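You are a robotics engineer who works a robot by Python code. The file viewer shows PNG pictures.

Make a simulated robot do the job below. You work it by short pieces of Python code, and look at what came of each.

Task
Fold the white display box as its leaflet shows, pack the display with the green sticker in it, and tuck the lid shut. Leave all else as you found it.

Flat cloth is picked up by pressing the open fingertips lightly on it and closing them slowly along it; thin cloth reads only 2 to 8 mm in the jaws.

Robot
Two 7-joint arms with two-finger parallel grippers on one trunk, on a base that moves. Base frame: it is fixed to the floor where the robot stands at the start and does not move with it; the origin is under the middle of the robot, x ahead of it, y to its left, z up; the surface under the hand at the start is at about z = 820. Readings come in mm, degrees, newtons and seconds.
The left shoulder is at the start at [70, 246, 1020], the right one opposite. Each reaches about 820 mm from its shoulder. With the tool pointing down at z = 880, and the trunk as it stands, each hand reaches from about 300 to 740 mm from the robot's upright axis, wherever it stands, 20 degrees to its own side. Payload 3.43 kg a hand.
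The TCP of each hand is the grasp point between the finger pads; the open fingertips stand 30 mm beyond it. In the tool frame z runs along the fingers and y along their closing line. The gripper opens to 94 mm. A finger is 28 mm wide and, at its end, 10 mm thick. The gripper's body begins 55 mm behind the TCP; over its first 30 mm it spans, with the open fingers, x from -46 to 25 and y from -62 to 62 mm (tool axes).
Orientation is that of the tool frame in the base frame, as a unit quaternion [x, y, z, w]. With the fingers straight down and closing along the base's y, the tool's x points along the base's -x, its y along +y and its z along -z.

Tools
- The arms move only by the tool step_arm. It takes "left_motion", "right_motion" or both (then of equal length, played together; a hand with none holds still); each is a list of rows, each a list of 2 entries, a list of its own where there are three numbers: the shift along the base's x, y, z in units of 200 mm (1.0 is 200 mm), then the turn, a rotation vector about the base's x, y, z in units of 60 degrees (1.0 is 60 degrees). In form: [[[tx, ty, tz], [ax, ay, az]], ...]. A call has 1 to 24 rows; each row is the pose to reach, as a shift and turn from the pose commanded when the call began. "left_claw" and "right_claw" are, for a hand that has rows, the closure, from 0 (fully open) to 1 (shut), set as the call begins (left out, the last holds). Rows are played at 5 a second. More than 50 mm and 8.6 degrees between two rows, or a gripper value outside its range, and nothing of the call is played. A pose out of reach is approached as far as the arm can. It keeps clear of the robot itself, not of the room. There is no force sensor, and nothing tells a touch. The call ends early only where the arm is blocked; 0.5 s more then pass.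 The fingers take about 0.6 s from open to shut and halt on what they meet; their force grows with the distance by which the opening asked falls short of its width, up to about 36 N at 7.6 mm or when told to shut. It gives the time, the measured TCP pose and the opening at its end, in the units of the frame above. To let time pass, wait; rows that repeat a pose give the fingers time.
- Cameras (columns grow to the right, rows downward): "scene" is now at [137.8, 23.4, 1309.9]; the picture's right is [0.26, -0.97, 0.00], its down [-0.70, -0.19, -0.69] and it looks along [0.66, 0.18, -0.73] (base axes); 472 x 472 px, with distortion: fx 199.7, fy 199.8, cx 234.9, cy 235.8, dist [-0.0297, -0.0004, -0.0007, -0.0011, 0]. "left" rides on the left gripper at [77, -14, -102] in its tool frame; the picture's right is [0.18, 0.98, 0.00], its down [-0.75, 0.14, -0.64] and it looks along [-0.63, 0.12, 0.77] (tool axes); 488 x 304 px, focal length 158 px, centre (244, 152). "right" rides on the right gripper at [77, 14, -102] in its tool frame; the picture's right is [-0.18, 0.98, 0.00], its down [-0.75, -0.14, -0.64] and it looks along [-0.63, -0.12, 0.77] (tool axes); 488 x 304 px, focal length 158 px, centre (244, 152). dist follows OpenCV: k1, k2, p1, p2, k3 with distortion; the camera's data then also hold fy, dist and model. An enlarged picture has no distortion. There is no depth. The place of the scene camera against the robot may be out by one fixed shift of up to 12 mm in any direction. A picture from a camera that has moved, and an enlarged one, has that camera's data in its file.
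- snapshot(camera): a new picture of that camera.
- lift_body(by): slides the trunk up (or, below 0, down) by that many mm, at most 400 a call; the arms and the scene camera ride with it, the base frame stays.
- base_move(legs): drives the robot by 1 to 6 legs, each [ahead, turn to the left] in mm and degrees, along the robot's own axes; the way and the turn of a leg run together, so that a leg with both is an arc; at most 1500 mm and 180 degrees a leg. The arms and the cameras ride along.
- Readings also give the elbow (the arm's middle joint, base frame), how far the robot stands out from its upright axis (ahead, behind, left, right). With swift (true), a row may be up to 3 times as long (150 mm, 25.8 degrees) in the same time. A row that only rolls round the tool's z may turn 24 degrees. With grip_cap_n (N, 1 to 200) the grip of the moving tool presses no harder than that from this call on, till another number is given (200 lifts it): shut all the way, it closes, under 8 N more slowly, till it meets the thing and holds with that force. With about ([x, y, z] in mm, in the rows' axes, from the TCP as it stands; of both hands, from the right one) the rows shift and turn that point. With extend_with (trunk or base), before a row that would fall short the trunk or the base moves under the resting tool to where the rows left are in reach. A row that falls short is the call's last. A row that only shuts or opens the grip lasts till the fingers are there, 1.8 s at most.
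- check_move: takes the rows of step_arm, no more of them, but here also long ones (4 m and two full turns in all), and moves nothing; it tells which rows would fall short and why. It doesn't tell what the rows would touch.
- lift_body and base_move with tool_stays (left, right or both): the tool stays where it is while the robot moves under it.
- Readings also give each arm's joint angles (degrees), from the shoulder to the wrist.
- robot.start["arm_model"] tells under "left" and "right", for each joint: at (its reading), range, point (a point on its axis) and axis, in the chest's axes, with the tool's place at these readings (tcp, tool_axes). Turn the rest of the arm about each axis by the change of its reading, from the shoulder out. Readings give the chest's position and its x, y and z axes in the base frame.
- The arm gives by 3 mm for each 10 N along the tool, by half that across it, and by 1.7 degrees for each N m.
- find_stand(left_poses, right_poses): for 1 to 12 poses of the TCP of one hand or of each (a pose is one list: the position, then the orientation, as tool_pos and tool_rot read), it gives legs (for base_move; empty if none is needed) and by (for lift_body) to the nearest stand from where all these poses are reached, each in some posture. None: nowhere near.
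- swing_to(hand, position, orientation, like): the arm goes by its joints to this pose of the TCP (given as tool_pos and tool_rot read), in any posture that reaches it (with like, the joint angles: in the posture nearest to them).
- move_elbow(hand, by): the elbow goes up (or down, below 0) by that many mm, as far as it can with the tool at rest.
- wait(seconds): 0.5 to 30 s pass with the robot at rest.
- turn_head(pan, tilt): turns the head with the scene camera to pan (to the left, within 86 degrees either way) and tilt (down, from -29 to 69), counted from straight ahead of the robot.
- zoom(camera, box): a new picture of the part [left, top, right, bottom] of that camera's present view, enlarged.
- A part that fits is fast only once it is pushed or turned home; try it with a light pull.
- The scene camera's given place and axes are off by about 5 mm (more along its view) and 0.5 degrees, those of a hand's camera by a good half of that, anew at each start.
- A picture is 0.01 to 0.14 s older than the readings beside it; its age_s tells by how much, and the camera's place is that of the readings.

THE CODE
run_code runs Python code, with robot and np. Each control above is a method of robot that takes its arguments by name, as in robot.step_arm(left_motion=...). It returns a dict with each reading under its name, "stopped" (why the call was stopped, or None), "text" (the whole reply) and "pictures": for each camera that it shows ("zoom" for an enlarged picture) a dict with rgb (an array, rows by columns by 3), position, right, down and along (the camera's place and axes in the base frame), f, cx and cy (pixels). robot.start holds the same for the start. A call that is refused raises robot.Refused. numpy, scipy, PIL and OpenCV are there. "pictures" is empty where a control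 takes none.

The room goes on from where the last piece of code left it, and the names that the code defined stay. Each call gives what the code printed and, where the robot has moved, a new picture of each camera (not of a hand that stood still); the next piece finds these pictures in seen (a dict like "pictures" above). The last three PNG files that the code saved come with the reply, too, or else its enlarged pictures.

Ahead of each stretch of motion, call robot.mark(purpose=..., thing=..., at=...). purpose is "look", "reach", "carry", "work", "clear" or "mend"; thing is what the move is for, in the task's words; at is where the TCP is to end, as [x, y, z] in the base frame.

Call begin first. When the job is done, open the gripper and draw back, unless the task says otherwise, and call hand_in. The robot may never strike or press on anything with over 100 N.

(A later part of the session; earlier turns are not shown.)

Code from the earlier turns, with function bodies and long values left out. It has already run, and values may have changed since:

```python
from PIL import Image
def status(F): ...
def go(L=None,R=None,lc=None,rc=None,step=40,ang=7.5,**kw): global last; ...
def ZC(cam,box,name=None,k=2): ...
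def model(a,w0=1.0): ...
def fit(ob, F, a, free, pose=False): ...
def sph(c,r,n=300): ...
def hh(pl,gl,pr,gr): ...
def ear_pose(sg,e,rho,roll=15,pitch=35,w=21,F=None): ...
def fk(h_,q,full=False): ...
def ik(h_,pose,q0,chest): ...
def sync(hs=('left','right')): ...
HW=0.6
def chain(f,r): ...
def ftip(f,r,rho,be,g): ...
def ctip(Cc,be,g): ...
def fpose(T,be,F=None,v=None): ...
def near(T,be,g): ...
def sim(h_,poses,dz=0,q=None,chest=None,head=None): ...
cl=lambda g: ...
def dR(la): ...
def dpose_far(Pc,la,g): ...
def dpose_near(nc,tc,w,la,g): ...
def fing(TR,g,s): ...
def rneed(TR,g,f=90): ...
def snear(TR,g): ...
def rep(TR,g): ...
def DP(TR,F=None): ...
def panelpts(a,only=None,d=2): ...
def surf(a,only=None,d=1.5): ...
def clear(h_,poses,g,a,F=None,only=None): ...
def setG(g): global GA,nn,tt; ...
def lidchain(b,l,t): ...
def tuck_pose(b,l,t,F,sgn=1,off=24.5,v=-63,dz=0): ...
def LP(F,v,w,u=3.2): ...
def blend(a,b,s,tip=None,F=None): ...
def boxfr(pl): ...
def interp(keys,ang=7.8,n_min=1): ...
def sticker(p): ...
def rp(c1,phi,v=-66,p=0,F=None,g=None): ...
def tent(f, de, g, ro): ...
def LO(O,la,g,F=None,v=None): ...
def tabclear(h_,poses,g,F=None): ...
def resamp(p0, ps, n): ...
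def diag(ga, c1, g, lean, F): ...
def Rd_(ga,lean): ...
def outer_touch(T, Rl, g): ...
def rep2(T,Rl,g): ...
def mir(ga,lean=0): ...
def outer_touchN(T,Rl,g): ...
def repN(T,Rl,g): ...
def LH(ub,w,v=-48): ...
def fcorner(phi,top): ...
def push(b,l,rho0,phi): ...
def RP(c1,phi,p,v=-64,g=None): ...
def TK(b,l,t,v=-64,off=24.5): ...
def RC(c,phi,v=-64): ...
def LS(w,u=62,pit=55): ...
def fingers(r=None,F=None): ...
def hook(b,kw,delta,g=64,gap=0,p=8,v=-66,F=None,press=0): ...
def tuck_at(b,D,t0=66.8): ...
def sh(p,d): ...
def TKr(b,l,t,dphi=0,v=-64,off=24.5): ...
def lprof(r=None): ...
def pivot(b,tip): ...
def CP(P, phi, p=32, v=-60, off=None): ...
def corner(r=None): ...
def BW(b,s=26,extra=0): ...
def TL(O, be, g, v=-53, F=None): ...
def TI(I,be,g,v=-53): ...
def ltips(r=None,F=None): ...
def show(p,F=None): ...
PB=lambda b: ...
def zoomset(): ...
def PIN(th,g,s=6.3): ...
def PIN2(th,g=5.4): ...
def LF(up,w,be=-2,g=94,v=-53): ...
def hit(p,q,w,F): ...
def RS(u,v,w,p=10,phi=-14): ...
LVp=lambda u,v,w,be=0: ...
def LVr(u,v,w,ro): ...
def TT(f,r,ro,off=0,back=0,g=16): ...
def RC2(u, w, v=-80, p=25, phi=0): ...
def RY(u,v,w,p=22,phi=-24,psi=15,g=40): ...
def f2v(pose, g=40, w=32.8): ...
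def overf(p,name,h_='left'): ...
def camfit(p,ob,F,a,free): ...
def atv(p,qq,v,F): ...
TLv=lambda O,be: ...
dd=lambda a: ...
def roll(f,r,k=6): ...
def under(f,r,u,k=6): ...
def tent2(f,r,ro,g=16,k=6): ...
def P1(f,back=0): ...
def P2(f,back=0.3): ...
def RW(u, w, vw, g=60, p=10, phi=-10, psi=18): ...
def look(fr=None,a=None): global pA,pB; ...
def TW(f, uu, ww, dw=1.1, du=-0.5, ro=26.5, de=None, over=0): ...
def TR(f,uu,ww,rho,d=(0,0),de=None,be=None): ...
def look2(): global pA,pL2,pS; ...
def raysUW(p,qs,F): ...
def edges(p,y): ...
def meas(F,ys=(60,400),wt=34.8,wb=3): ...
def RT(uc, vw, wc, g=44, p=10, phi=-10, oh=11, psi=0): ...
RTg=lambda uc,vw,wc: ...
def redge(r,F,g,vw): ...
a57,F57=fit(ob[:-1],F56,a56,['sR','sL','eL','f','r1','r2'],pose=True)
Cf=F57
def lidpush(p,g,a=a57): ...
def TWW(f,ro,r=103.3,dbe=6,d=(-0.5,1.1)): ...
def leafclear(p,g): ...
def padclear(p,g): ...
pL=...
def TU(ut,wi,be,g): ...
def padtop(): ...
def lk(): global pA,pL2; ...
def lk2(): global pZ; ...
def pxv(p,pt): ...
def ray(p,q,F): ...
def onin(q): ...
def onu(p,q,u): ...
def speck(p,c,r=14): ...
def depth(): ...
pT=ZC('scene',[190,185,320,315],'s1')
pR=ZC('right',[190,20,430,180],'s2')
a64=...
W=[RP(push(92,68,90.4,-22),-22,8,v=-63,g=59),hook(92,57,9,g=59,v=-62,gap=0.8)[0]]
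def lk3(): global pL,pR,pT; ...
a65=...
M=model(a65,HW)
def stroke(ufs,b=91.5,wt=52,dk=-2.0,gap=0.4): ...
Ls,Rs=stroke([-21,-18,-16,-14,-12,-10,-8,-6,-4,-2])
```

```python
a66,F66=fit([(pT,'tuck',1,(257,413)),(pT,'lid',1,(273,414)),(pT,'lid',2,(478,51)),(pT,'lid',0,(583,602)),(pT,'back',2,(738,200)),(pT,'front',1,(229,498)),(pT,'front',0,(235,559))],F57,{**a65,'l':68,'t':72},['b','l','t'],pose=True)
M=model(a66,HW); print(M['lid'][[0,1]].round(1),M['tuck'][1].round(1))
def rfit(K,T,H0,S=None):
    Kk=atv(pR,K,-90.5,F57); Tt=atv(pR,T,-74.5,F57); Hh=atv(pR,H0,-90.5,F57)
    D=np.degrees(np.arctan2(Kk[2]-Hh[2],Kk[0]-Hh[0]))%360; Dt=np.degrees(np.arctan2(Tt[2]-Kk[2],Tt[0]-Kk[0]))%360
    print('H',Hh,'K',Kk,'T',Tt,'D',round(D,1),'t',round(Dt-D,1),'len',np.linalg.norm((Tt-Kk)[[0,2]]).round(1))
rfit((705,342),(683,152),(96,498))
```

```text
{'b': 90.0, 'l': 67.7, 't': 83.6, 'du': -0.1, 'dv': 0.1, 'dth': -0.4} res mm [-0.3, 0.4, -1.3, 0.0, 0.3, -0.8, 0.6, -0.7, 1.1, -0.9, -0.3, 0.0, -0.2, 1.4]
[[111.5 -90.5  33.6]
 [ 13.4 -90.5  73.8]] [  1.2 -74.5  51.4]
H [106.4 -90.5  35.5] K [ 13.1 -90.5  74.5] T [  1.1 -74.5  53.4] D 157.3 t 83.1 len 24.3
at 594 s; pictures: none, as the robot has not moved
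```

```python
Ls=[LH(u_,38,-58) for u_ in (0,2,4)]; Rs=[hook(92,kw,9,g=59,v=-62,gap=0.4)[0] for kw in (72,73,74)]
robot.mark(purpose='work',thing='tuck flap of the lid',at=list(Ls[-1][0]))
go(L=Ls,R=Rs,step=8)
status(Cf); lk3()
```

```text
left tip [-45.5 -57.3  36.4] err [-1.5 -1.3 -1.6] [-0.1  0.2 -0. ] w 78.3 q [97.9, 48.5, 89.4, 99.6, -45.2, -116.3, -96.2]
right tip [ 92.6 -65.8  51.8] err [-0.5 -3.8  3.1] [0.1 0.4 0.1] w 59.4 q [105.5, -7.1, 61.8, 109.5, -23.9, 137.7, -72.1]
t 595.4 chest [17.3, 8.6, 1018.8] stopped None
at 595 s; pictures: scene, left, s1.png, s2.png, s3.png
```

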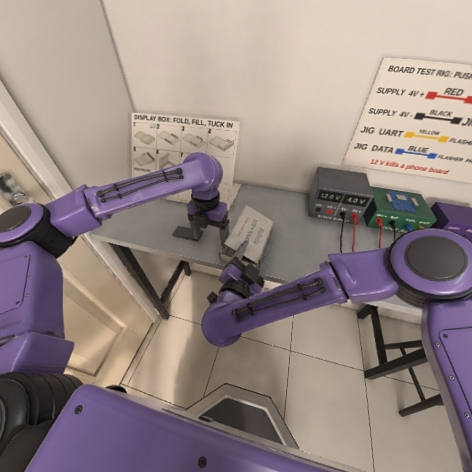

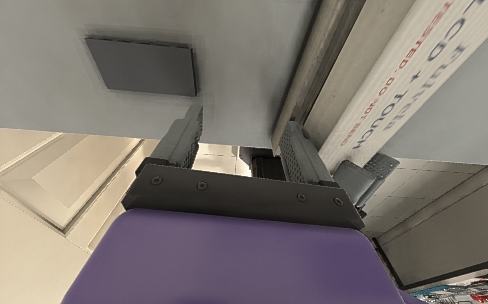

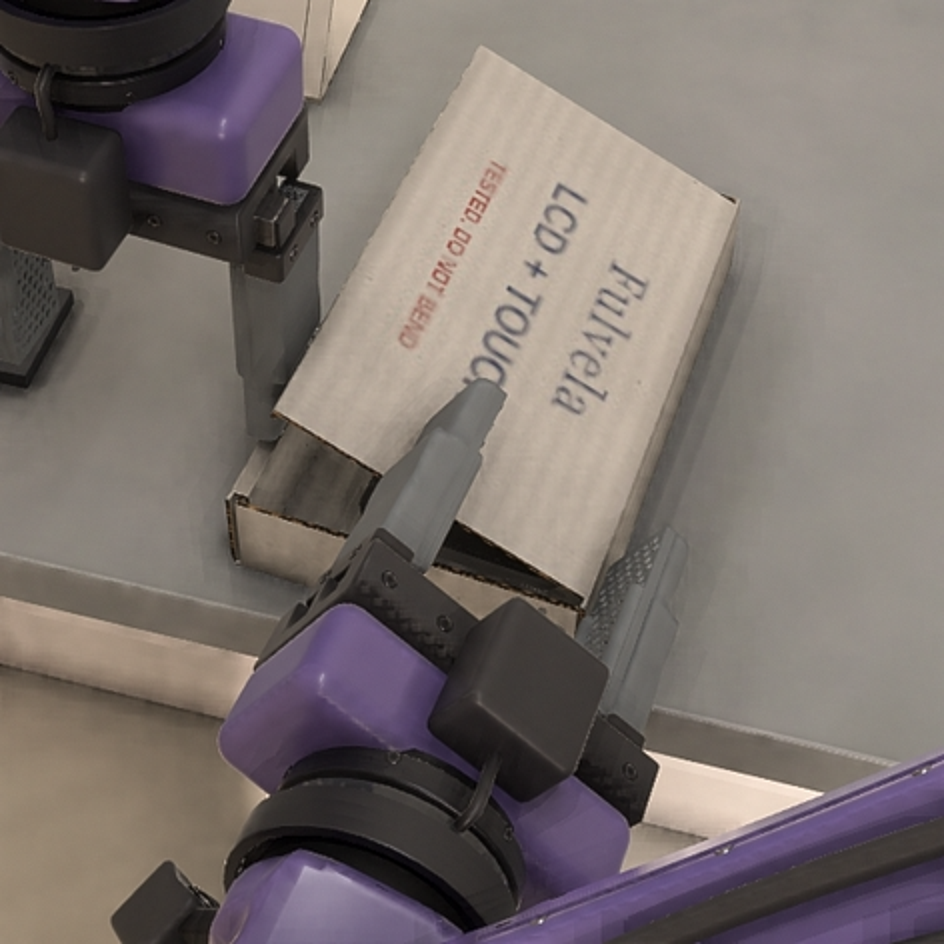

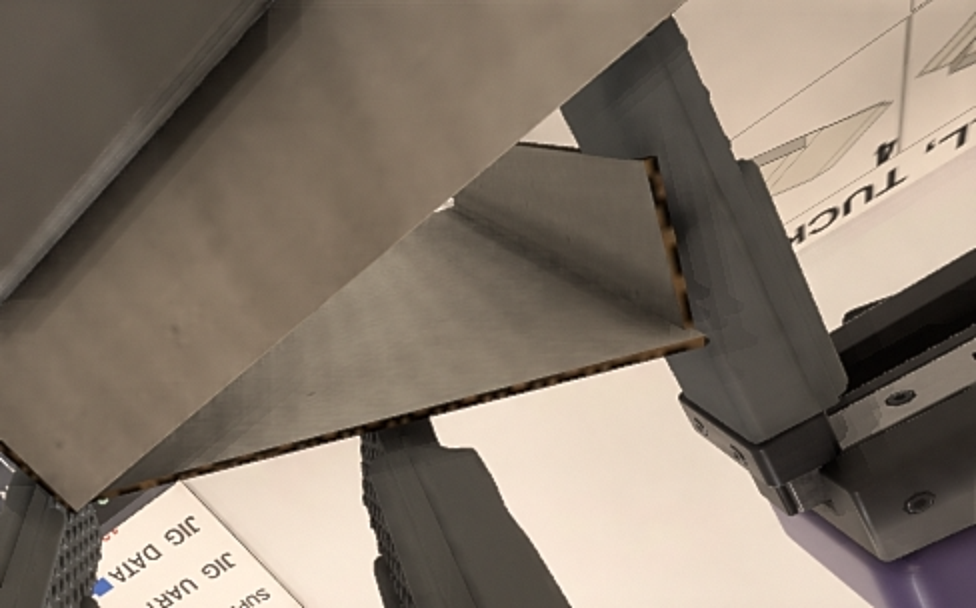

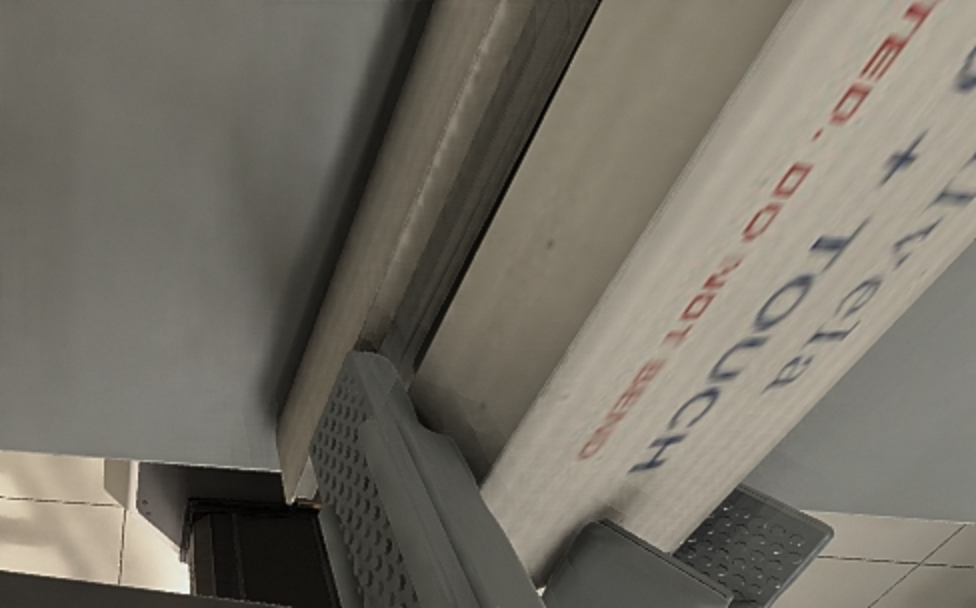

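```python
rfit((705,341),(651,159),(96,498))
Ls=[LH(u_,38,-58) for u_ in (6,8)]; Rs=[hook(92,kw,9,g=59,v=-62,gap=0.2)[0] for kw in (74.5,75)]
robot.mark(purpose='work',thing='tuck flap of the lid',at=list(Ls[-1][0]))
go(L=Ls,R=Rs,step=8)
status(Cf); lk3()
```

```text
H [107.5 -90.5  36.1] K [ 14.5 -90.5  77.3] T [  5.8 -74.5  54.3] D 156.1 t 93.2 len 24.6
left tip [-41.7 -58.3  37.1] err [-1.7 -2.2 -0.9] [-0.1  0.2 -0. ] w 77.9 q [98.0, 48.1, 89.3, 99.6, -45.2, -116.1, -95.8]
right tip [ 94.5 -66.   51.6] err [ 1.3 -4.1  2.7] [0.2 0.3 0. ] w 59.3 q [105.5, -7.1, 61.7, 109.7, -24.1, 138.0, -71.6]
t 596.2 chest [17.2, 8.7, 1018.8] stopped None
at 596 s; pictures: scene, left, s1.png, s2.png, s3.png
```

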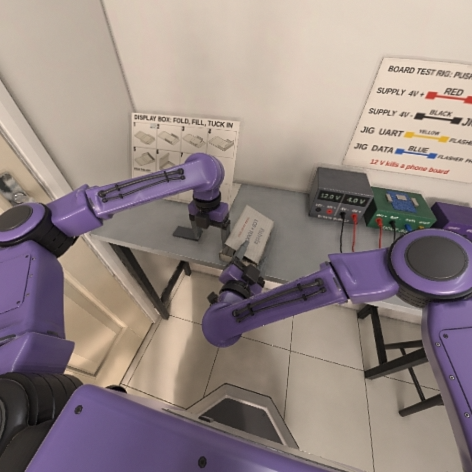

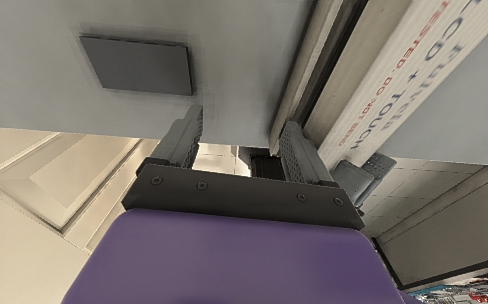

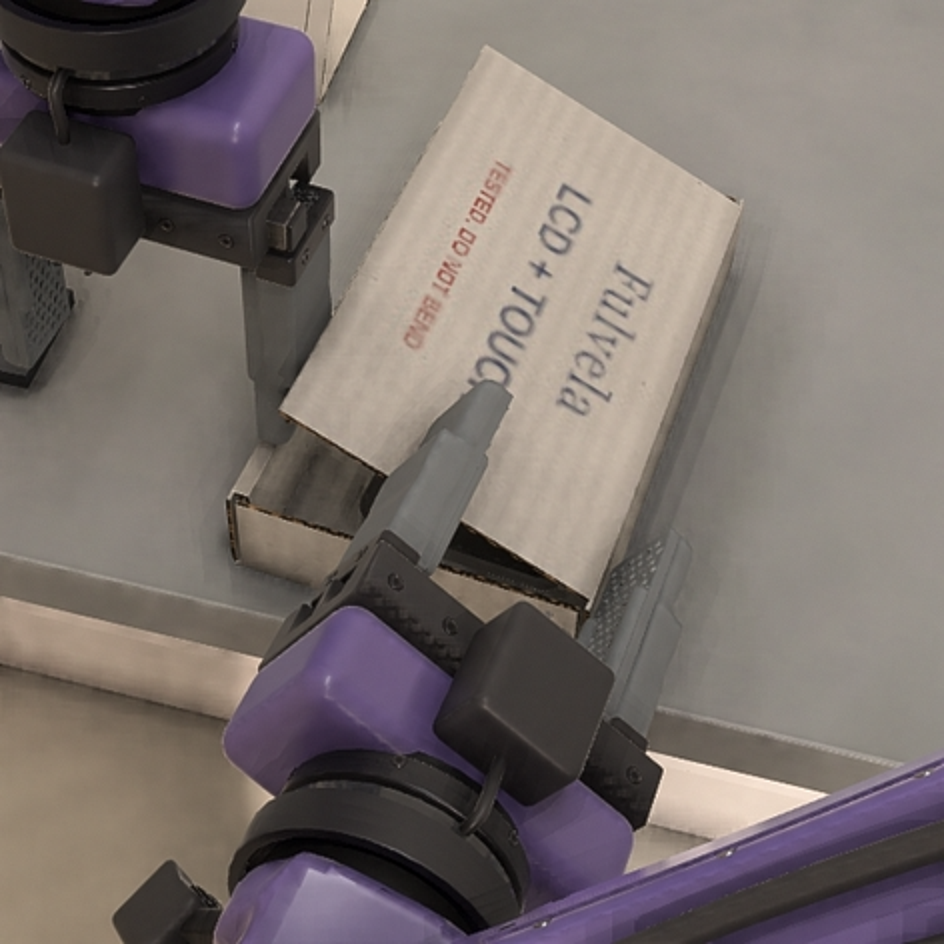

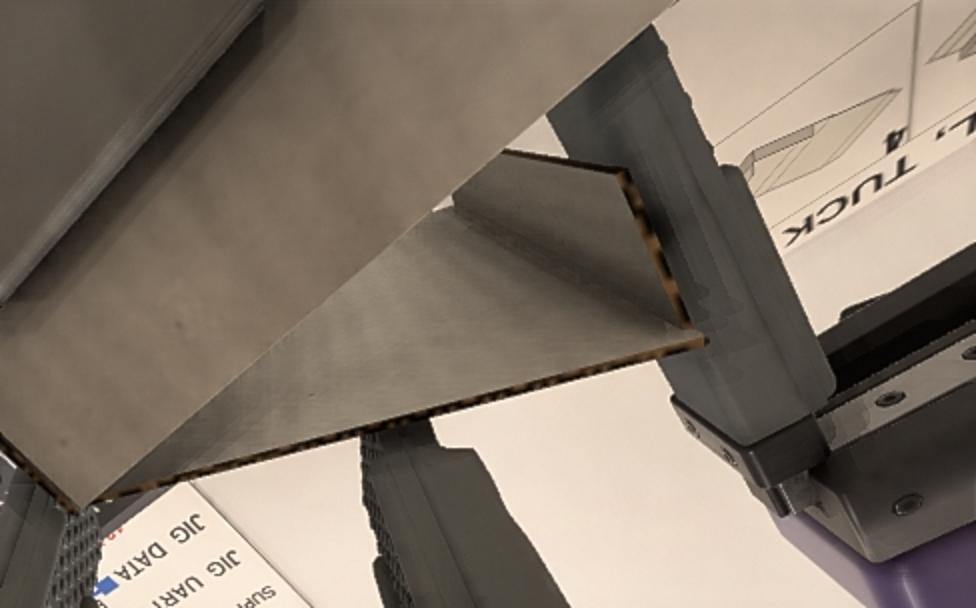

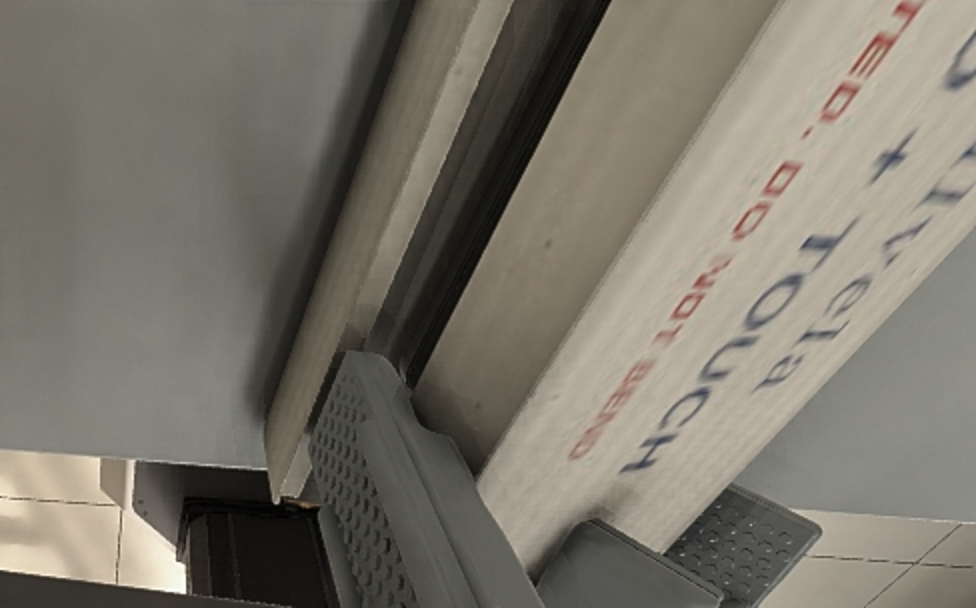

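```python
rfit((705,341),(623,172),(94,500))
Ls=[LH(9.3,38,-58)]; Rs=[hook(92,74.5,9,g=59,v=-62,gap=-2.2)[0]]
robot.mark(purpose='work',thing='tuck flap of the lid',at=list(Ls[-1][0]))
go(L=Ls,R=Rs,step=1.5)
status(Cf); lk3()
```

```text
H [109.9 -90.5  34.4] K [ 16.1 -90.5  76.5] T [ 11.2 -74.5  52.4] D 155.8 t 102.7 len 24.6
left tip [-40.9 -58.1  36.2] err [-2.2 -2.  -1.8] [-0.1  0.2  0.1] w 77.6 q [98.1, 48.0, 89.3, 99.6, -45.2, -116.1, -95.7]
right tip [ 95.  -65.3  49.9] err [ 3.9 -3.3  0.3] [ 0.   0.5 -0.1] w 59.4 q [105.4, -7.2, 61.9, 109.4, -23.9, 137.9, -71.7]
t 597.1 chest [17.2, 8.6, 1018.7] stopped None
at 597 s; pictures: scene, s1.png, s2.png, s3.png
```

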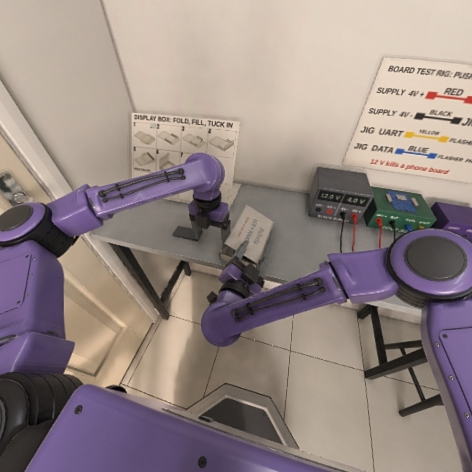

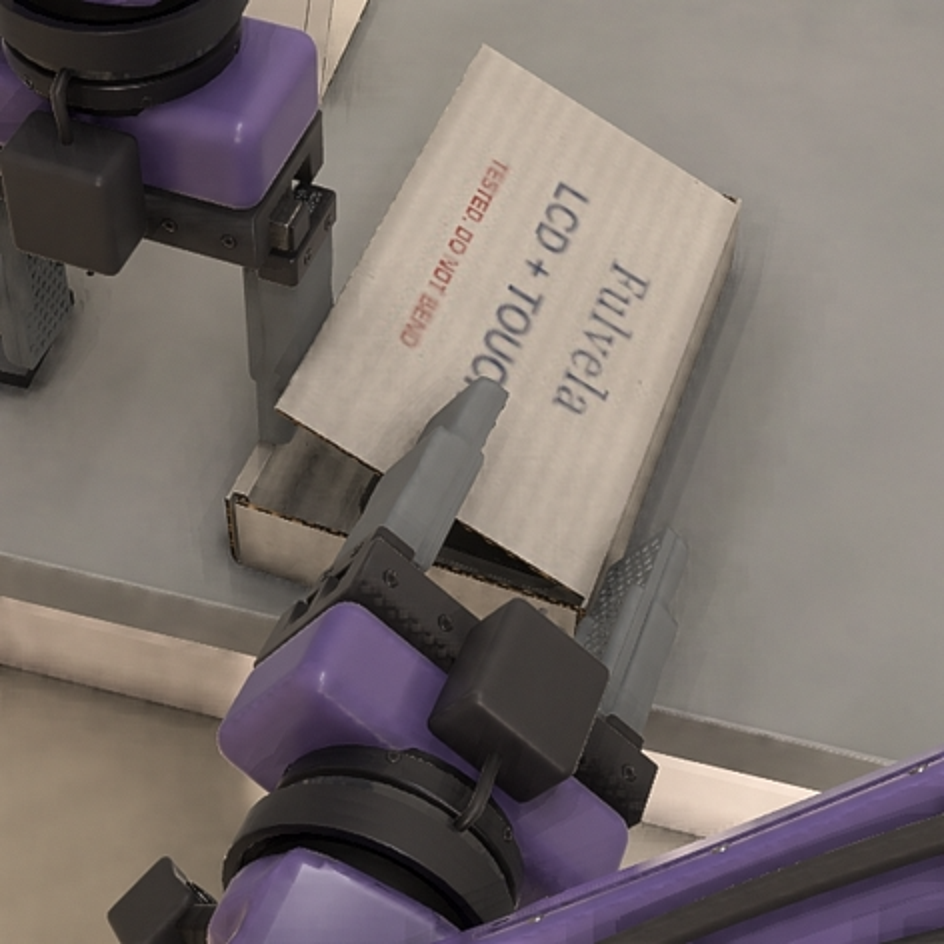

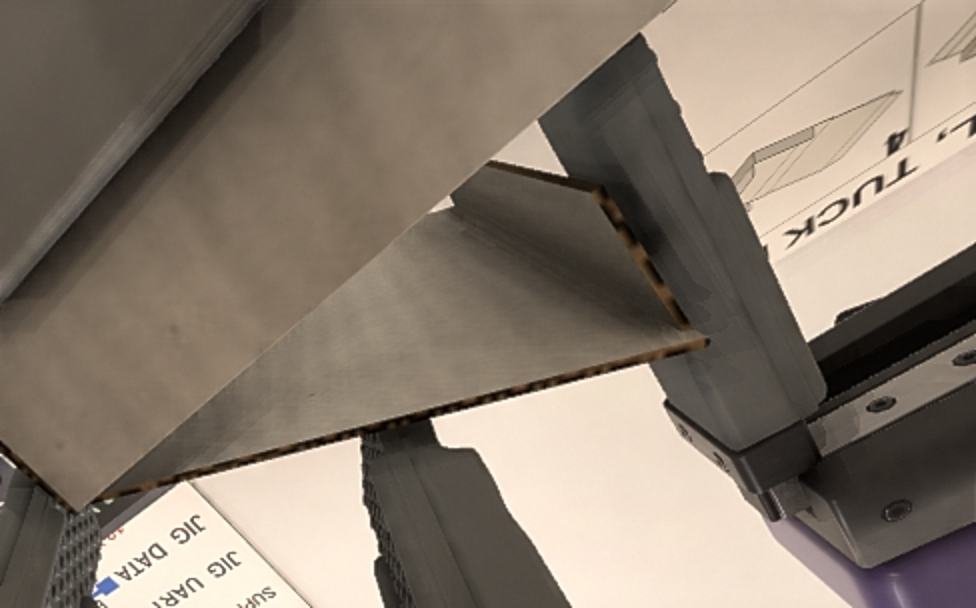

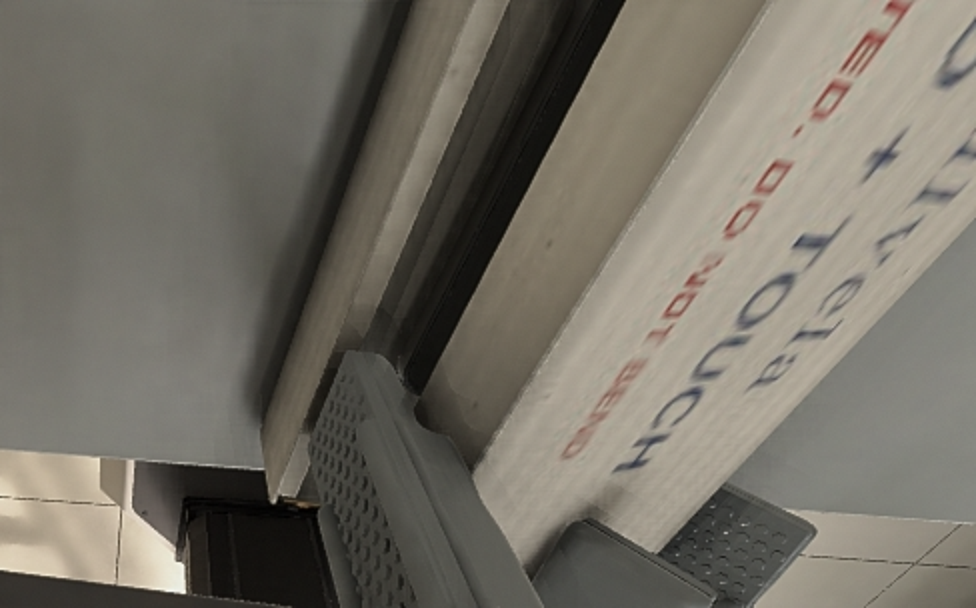

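```python
rfit((706,342),(597,191),(95,499))
Ls=[LH(5.5,38,-58),LH(2.9,37,-58),LH(2.7,34,-58),LH(2.7,31.5,-58)]; Rs=[hook(92,74,9,g=59,v=-62,gap=-1)[0],hook(91,73,9,g=59,v=-62)[0],hook(90,71,9,g=59,v=-62)[0],hook(89,69,9,g=59,v=-62)[0]]
robot.mark(purpose='work',thing='tuck flap of the lid',at=list(Ls[-1][0]))
go(L=Ls,R=Rs,step=8)
status(Cf); lk3()
```

```text
H [108.3 -90.5  36.1] K [ 15.  -90.5  78.4] T [ 14.1 -74.5  54. ] D 155.6 t 112.3 len 24.4
left tip [-45.  -57.7  33.1] err [ 0.2 -1.7  1.6] [0.  0.1 0.1] w 78.5 q [97.5, 48.7, 89.2, 99.7, -46.0, -115.3, -97.0]
right tip [ 92.2 -65.5  49.6] err [-0.3 -3.5  1.4] [-0.1  1.  -0.1] w 59.2 q [105.8, -7.4, 61.6, 109.3, -22.8, 136.8, -73.5]
t 598.1 chest [17.9, 10.0, 1019.6] stopped None
at 598 s; pictures: scene, left, s1.png, s2.png, s3.png
```

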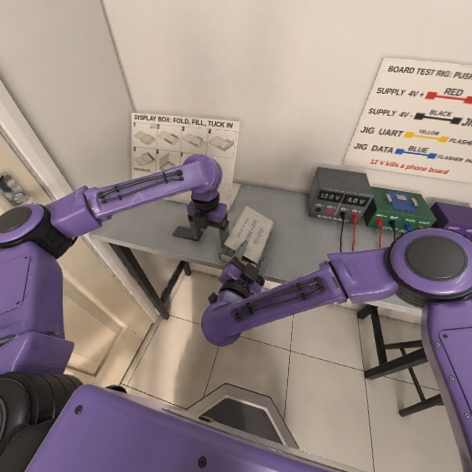

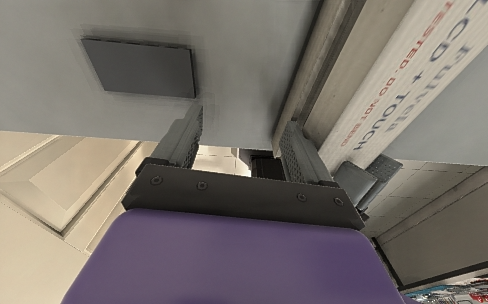

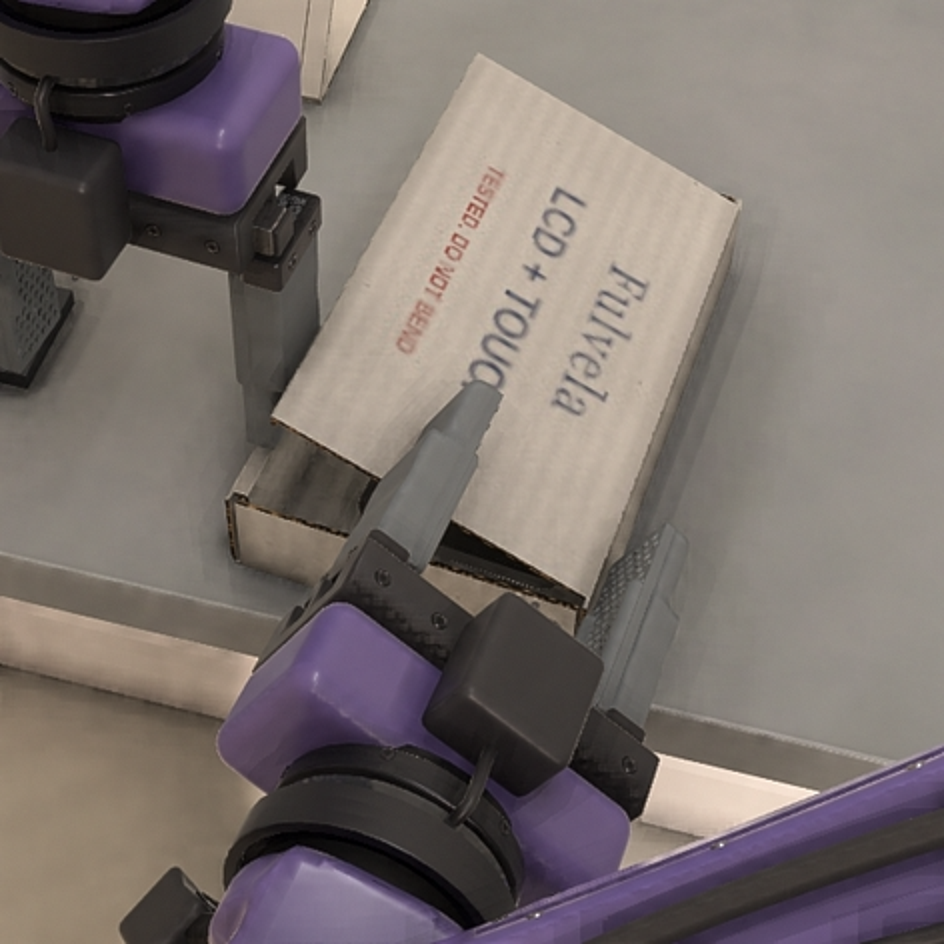

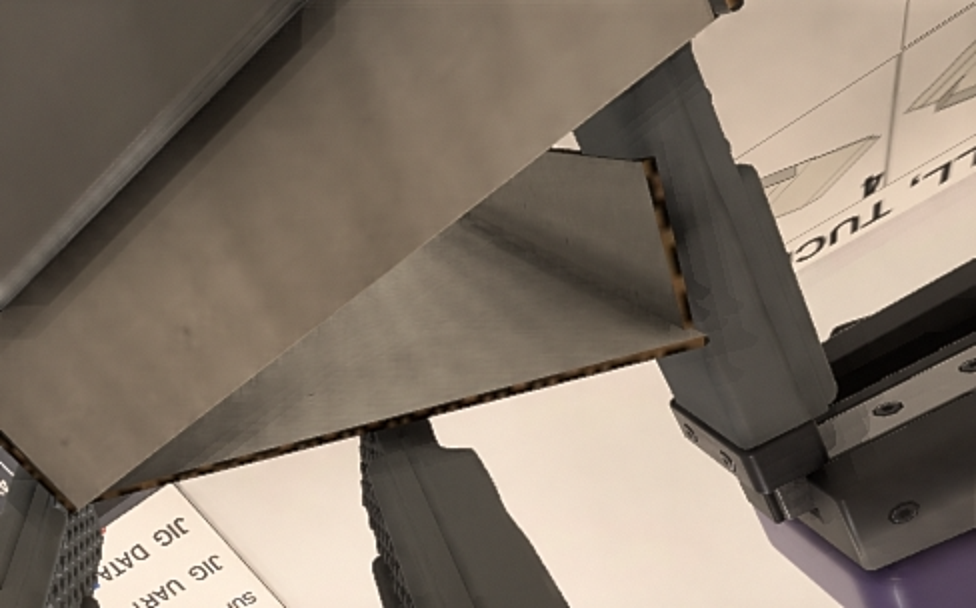

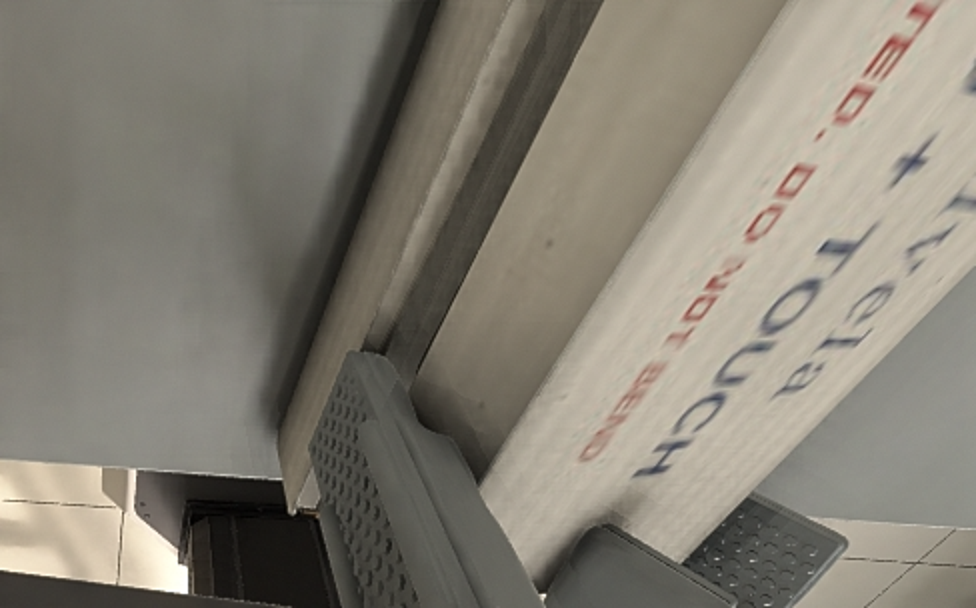

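```python
rfit((706,341),(650,160),(94,499))
Rs=[hook(b,kw,9,g=59,v=-62)[0] for b,kw in ((88,66),(87,63),(86,60),(86,57))]
robot.mark(purpose='work',thing='lid of the display box',at=list(Rs[-1][0]))
go(L=[LH(3.0,30.6,-58)],R=Rs,step=8)
status(Cf); lk3()
```

```text
H [106.1 -90.5  35.3] K [ 11.9 -90.5  72.8] T [  4.3 -74.5  49.7] D 158.3 t 93.5 len 24.3
left tip [-45.  -57.7  32.9] err [-0.2 -1.7  2.3] [ 0.1 -0.1 -0.2] w 78.5 q [97.7, 48.8, 89.3, 99.6, -45.7, -115.4, -97.0]
right tip [ 91.1 -63.6  49.7] err [ 0.1 -1.6  3.3] [ 0.3  1.1 -0.3] w 59.1 q [106.8, -8.2, 61.1, 108.9, -21.5, 136.3, -78.9]
t 599.3 chest [16.6, 10.0, 1016.9] stopped None
at 599 s; pictures: scene, right, s1.png, s2.png, s3.png
```

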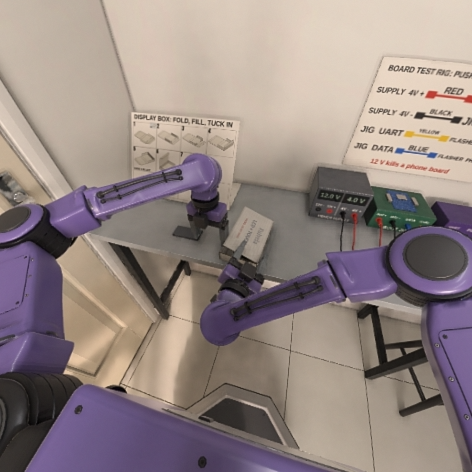

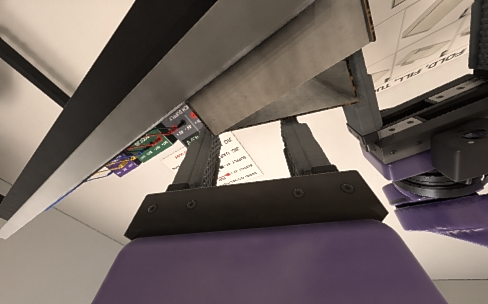

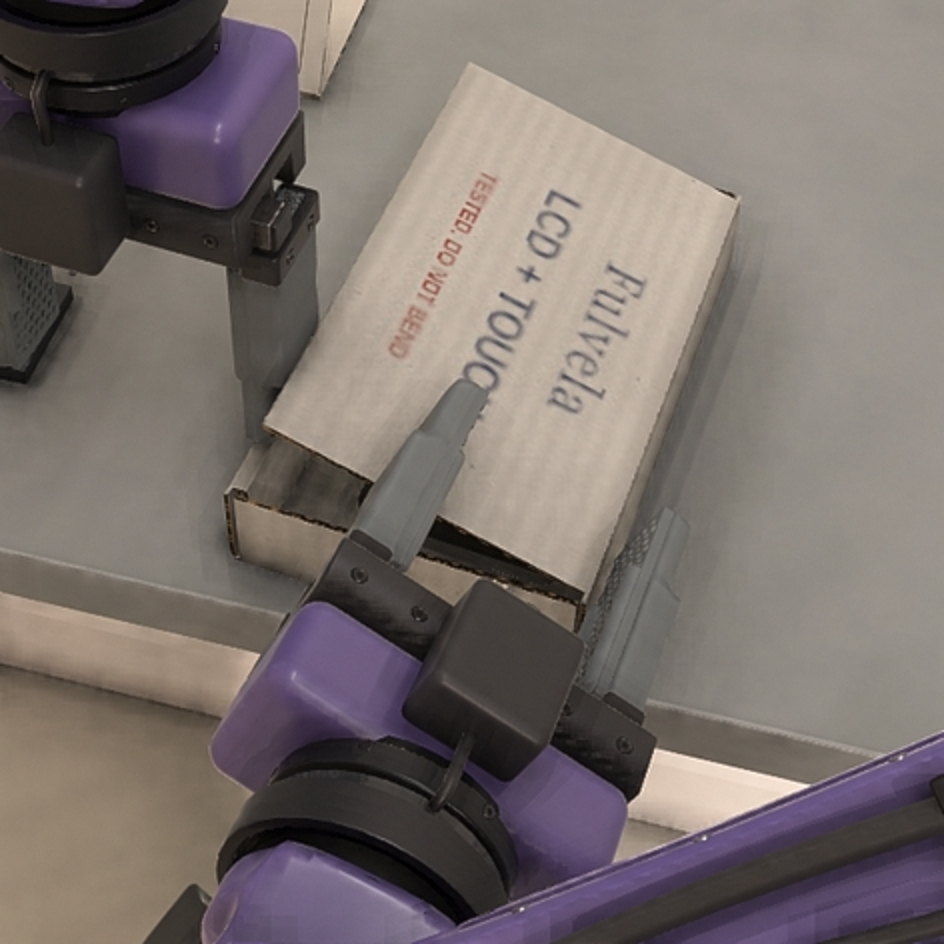

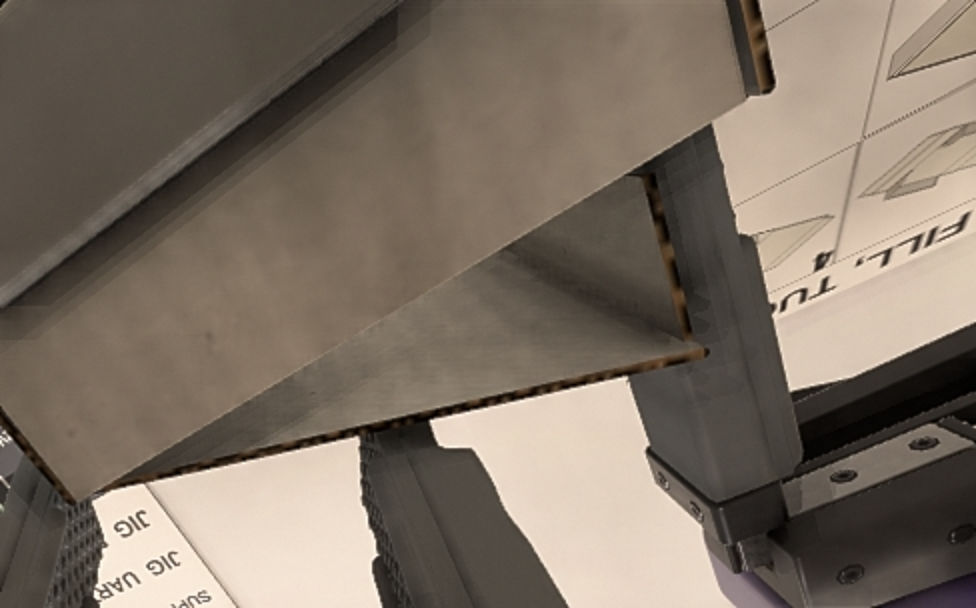

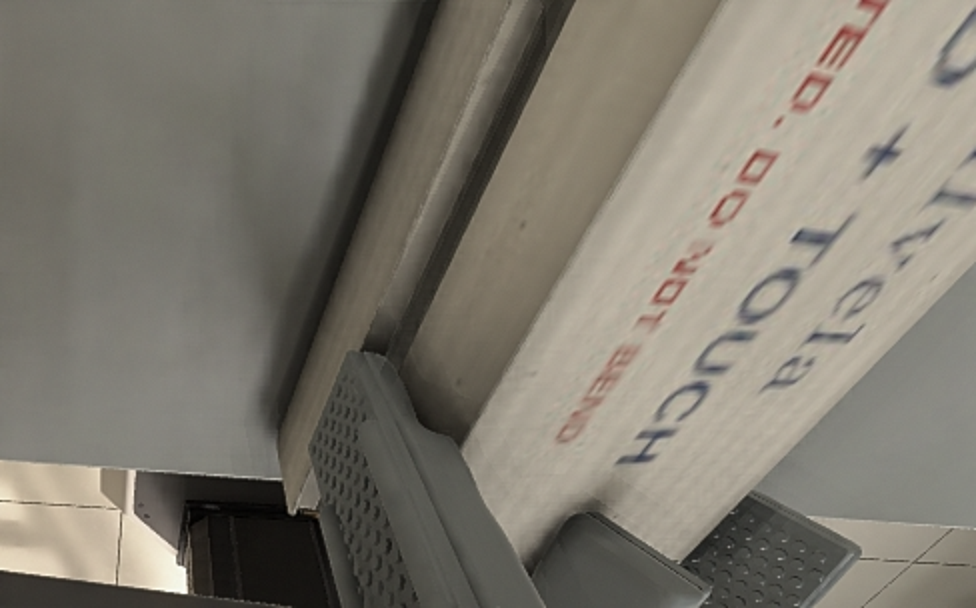

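```python
rfit((707,352),(649,176),(96,490))
print('front top',atv(pR,(768,90),-94.5,F57),'side front top',atv(pR,(747,96),-94.2,F57),'side rear top',atv(pR,(84,499),-94.2,F57))
for y,xo,xi,xt in ((20,503,538,566),(150,447,483,503),(280,392,424,438)):
    print(hit(pL,(xo,y),34.3,F57),hit(pL,(xi,y),33.8,F57),[hit(pL,(xt,y),w_,F57) for w_ in (40,42)])
pL4=ZC('left',[280,50,350,130],'s4')
im=Image.open('s4.png').convert('RGB'); Image.fromarray(np.clip(np.array(im).astype(float)*2.0-40,0,255).astype('uint8')).save('s4.png')
```

```text
H [107.6 -90.5  33.8] K [ 10.3 -90.5  64.7] T [  5.7 -74.5  40.6] D 162.4 t 96.8 len 24.5
front top [ -1.5 -94.5  32.8] side front top [  0.6 -94.2  32.2] side rear top [108.9 -94.2  33. ]
[-1.5 18.7 34.3] [ 4.3 19.8 33.8] [array([ 5.7, 20.6, 40. ]), array([ 4.7, 20.6, 42. ])]
[-1.7 -1.3 34.3] [ 5.  -0.2 33.8] [array([ 5.5,  1.5, 40. ]), array([ 4.4,  1.8, 42. ])]
[ -1.7 -26.3  34.3] [  5.  -25.3  33.8] [array([  4.7, -22.6,  40. ]), array([  3.7, -21.9,  42. ])]
at 599 s; pictures: s4.png
```

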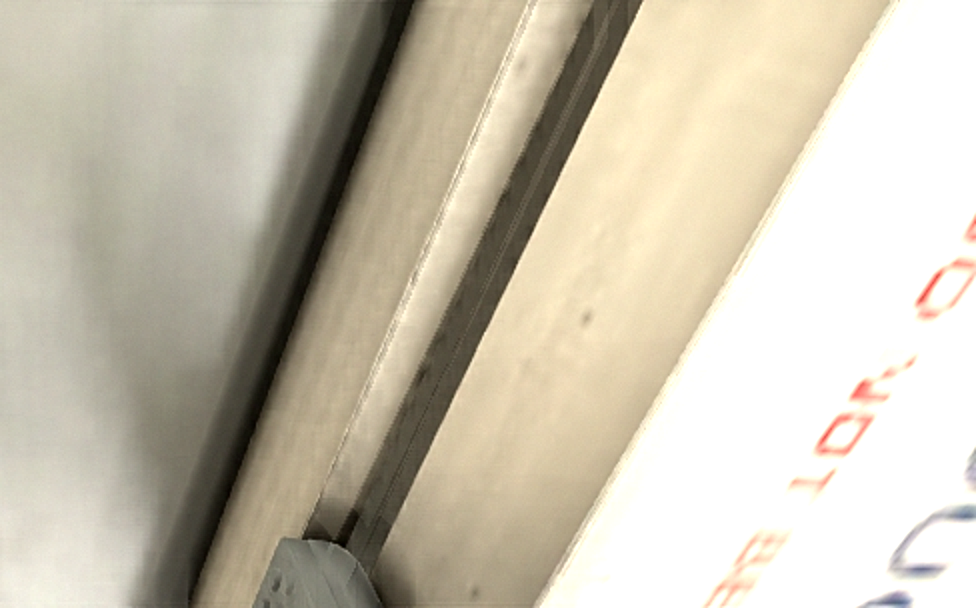

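```python
Rs=[hook(b,kw,9,g=59,v=-62)[0] for b,kw in ((85,54),(85,51),(85,48),(85,45))]
robot.mark(purpose='work',thing='lid of the display box',at=list(Rs[-1][0]))
go(R=Rs,step=8)
status(Cf); lk3()
```

```text
left tip [-45.  -57.7  32.9] err [-0.2 -1.7  2.3] [ 0.1 -0.1 -0.2] w 78.4 q [97.8, 48.8, 89.3, 99.7, -45.6, -115.5, -96.9]
right tip [ 90.6 -64.4  46.7] err [ 1.8 -2.4  3. ] [ 0.1  0.9 -0.1] w 59.0 q [107.8, -9.4, 60.3, 108.3, -18.8, 134.8, -83.3]
t 600.5 chest [16.8, 10.3, 1016.9] stopped None
at 601 s; pictures: scene, right, s1.png, s2.png, s3.png
```

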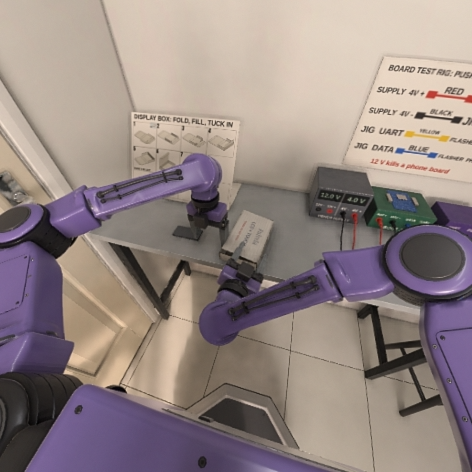

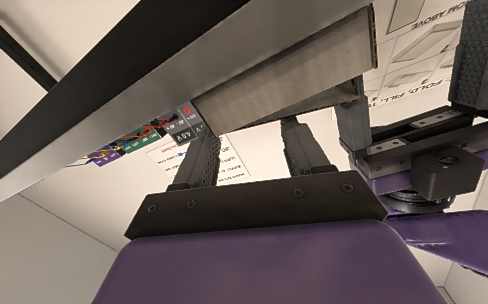

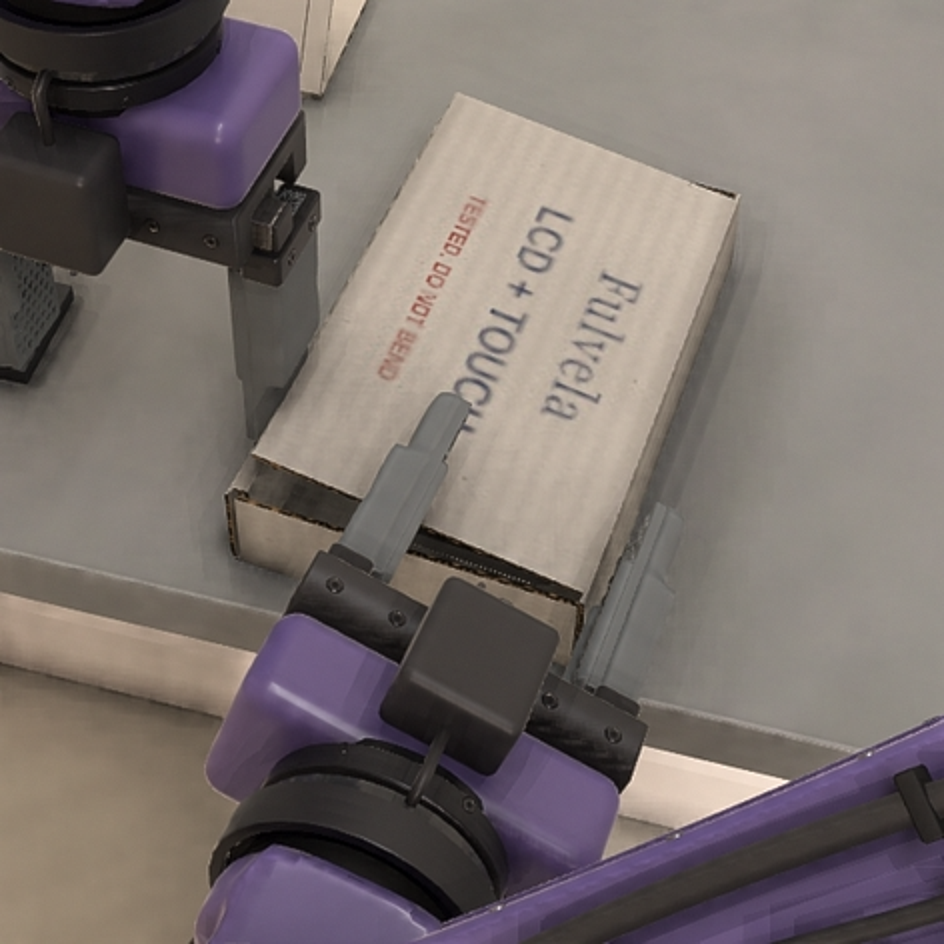

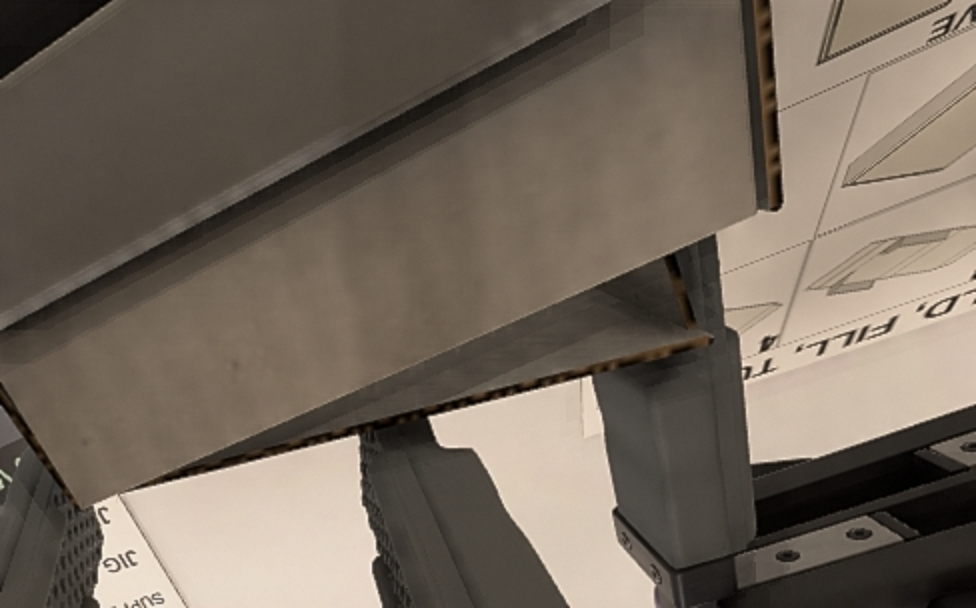

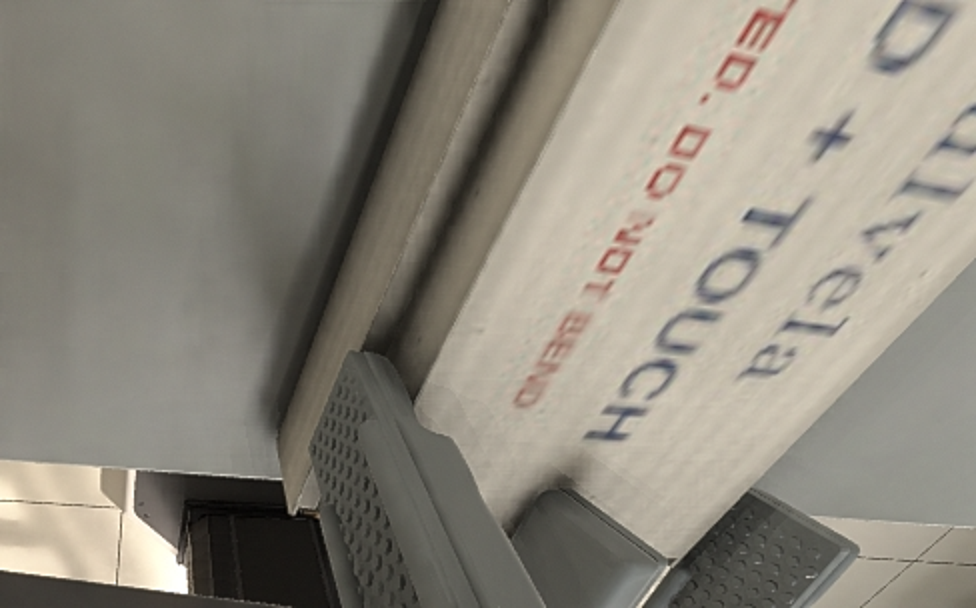

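```python
print('K',atv(pR,(711,341),-90.5,F57))
Rs=[hook(b,kw,9,g=59,v=-62)[0] for b,kw in ((86,41),(87,37),(88,34),(89,31.5))]
print(clear('right',Rs,59,a66,Cf),tabclear('right',Rs,59))
robot.mark(purpose='work',thing='lid of the display box',at=list(Rs[-1][0]))
go(R=Rs,step=8)
status(Cf); lk3()
```

```text
K [  5.1 -90.5  50.5]
[0.0, 0.0, 0.0, 0.0] [20.0, 21.0, 21.0, 21.0]
left tip [-44.8 -57.9  32.7] err [ 0.2 -1.9  2.1] [ 0.   0.2 -0.2] w 77.7 q [97.7, 48.7, 89.2, 99.6, -45.9, -115.5, -96.9]
right tip [ 86.9 -64.6  47.4] err [ 1.9 -2.7  6.5] [ 1.   1.5 -0.9] w 57.9 q [109.3, -11.7, 59.1, 106.8, -16.2, 134.2, -87.9]
t 602.0 chest [16.0, 8.9, 1017.2] stopped None
at 602 s; pictures: scene, right, s1.png, s2.png, s3.png
```

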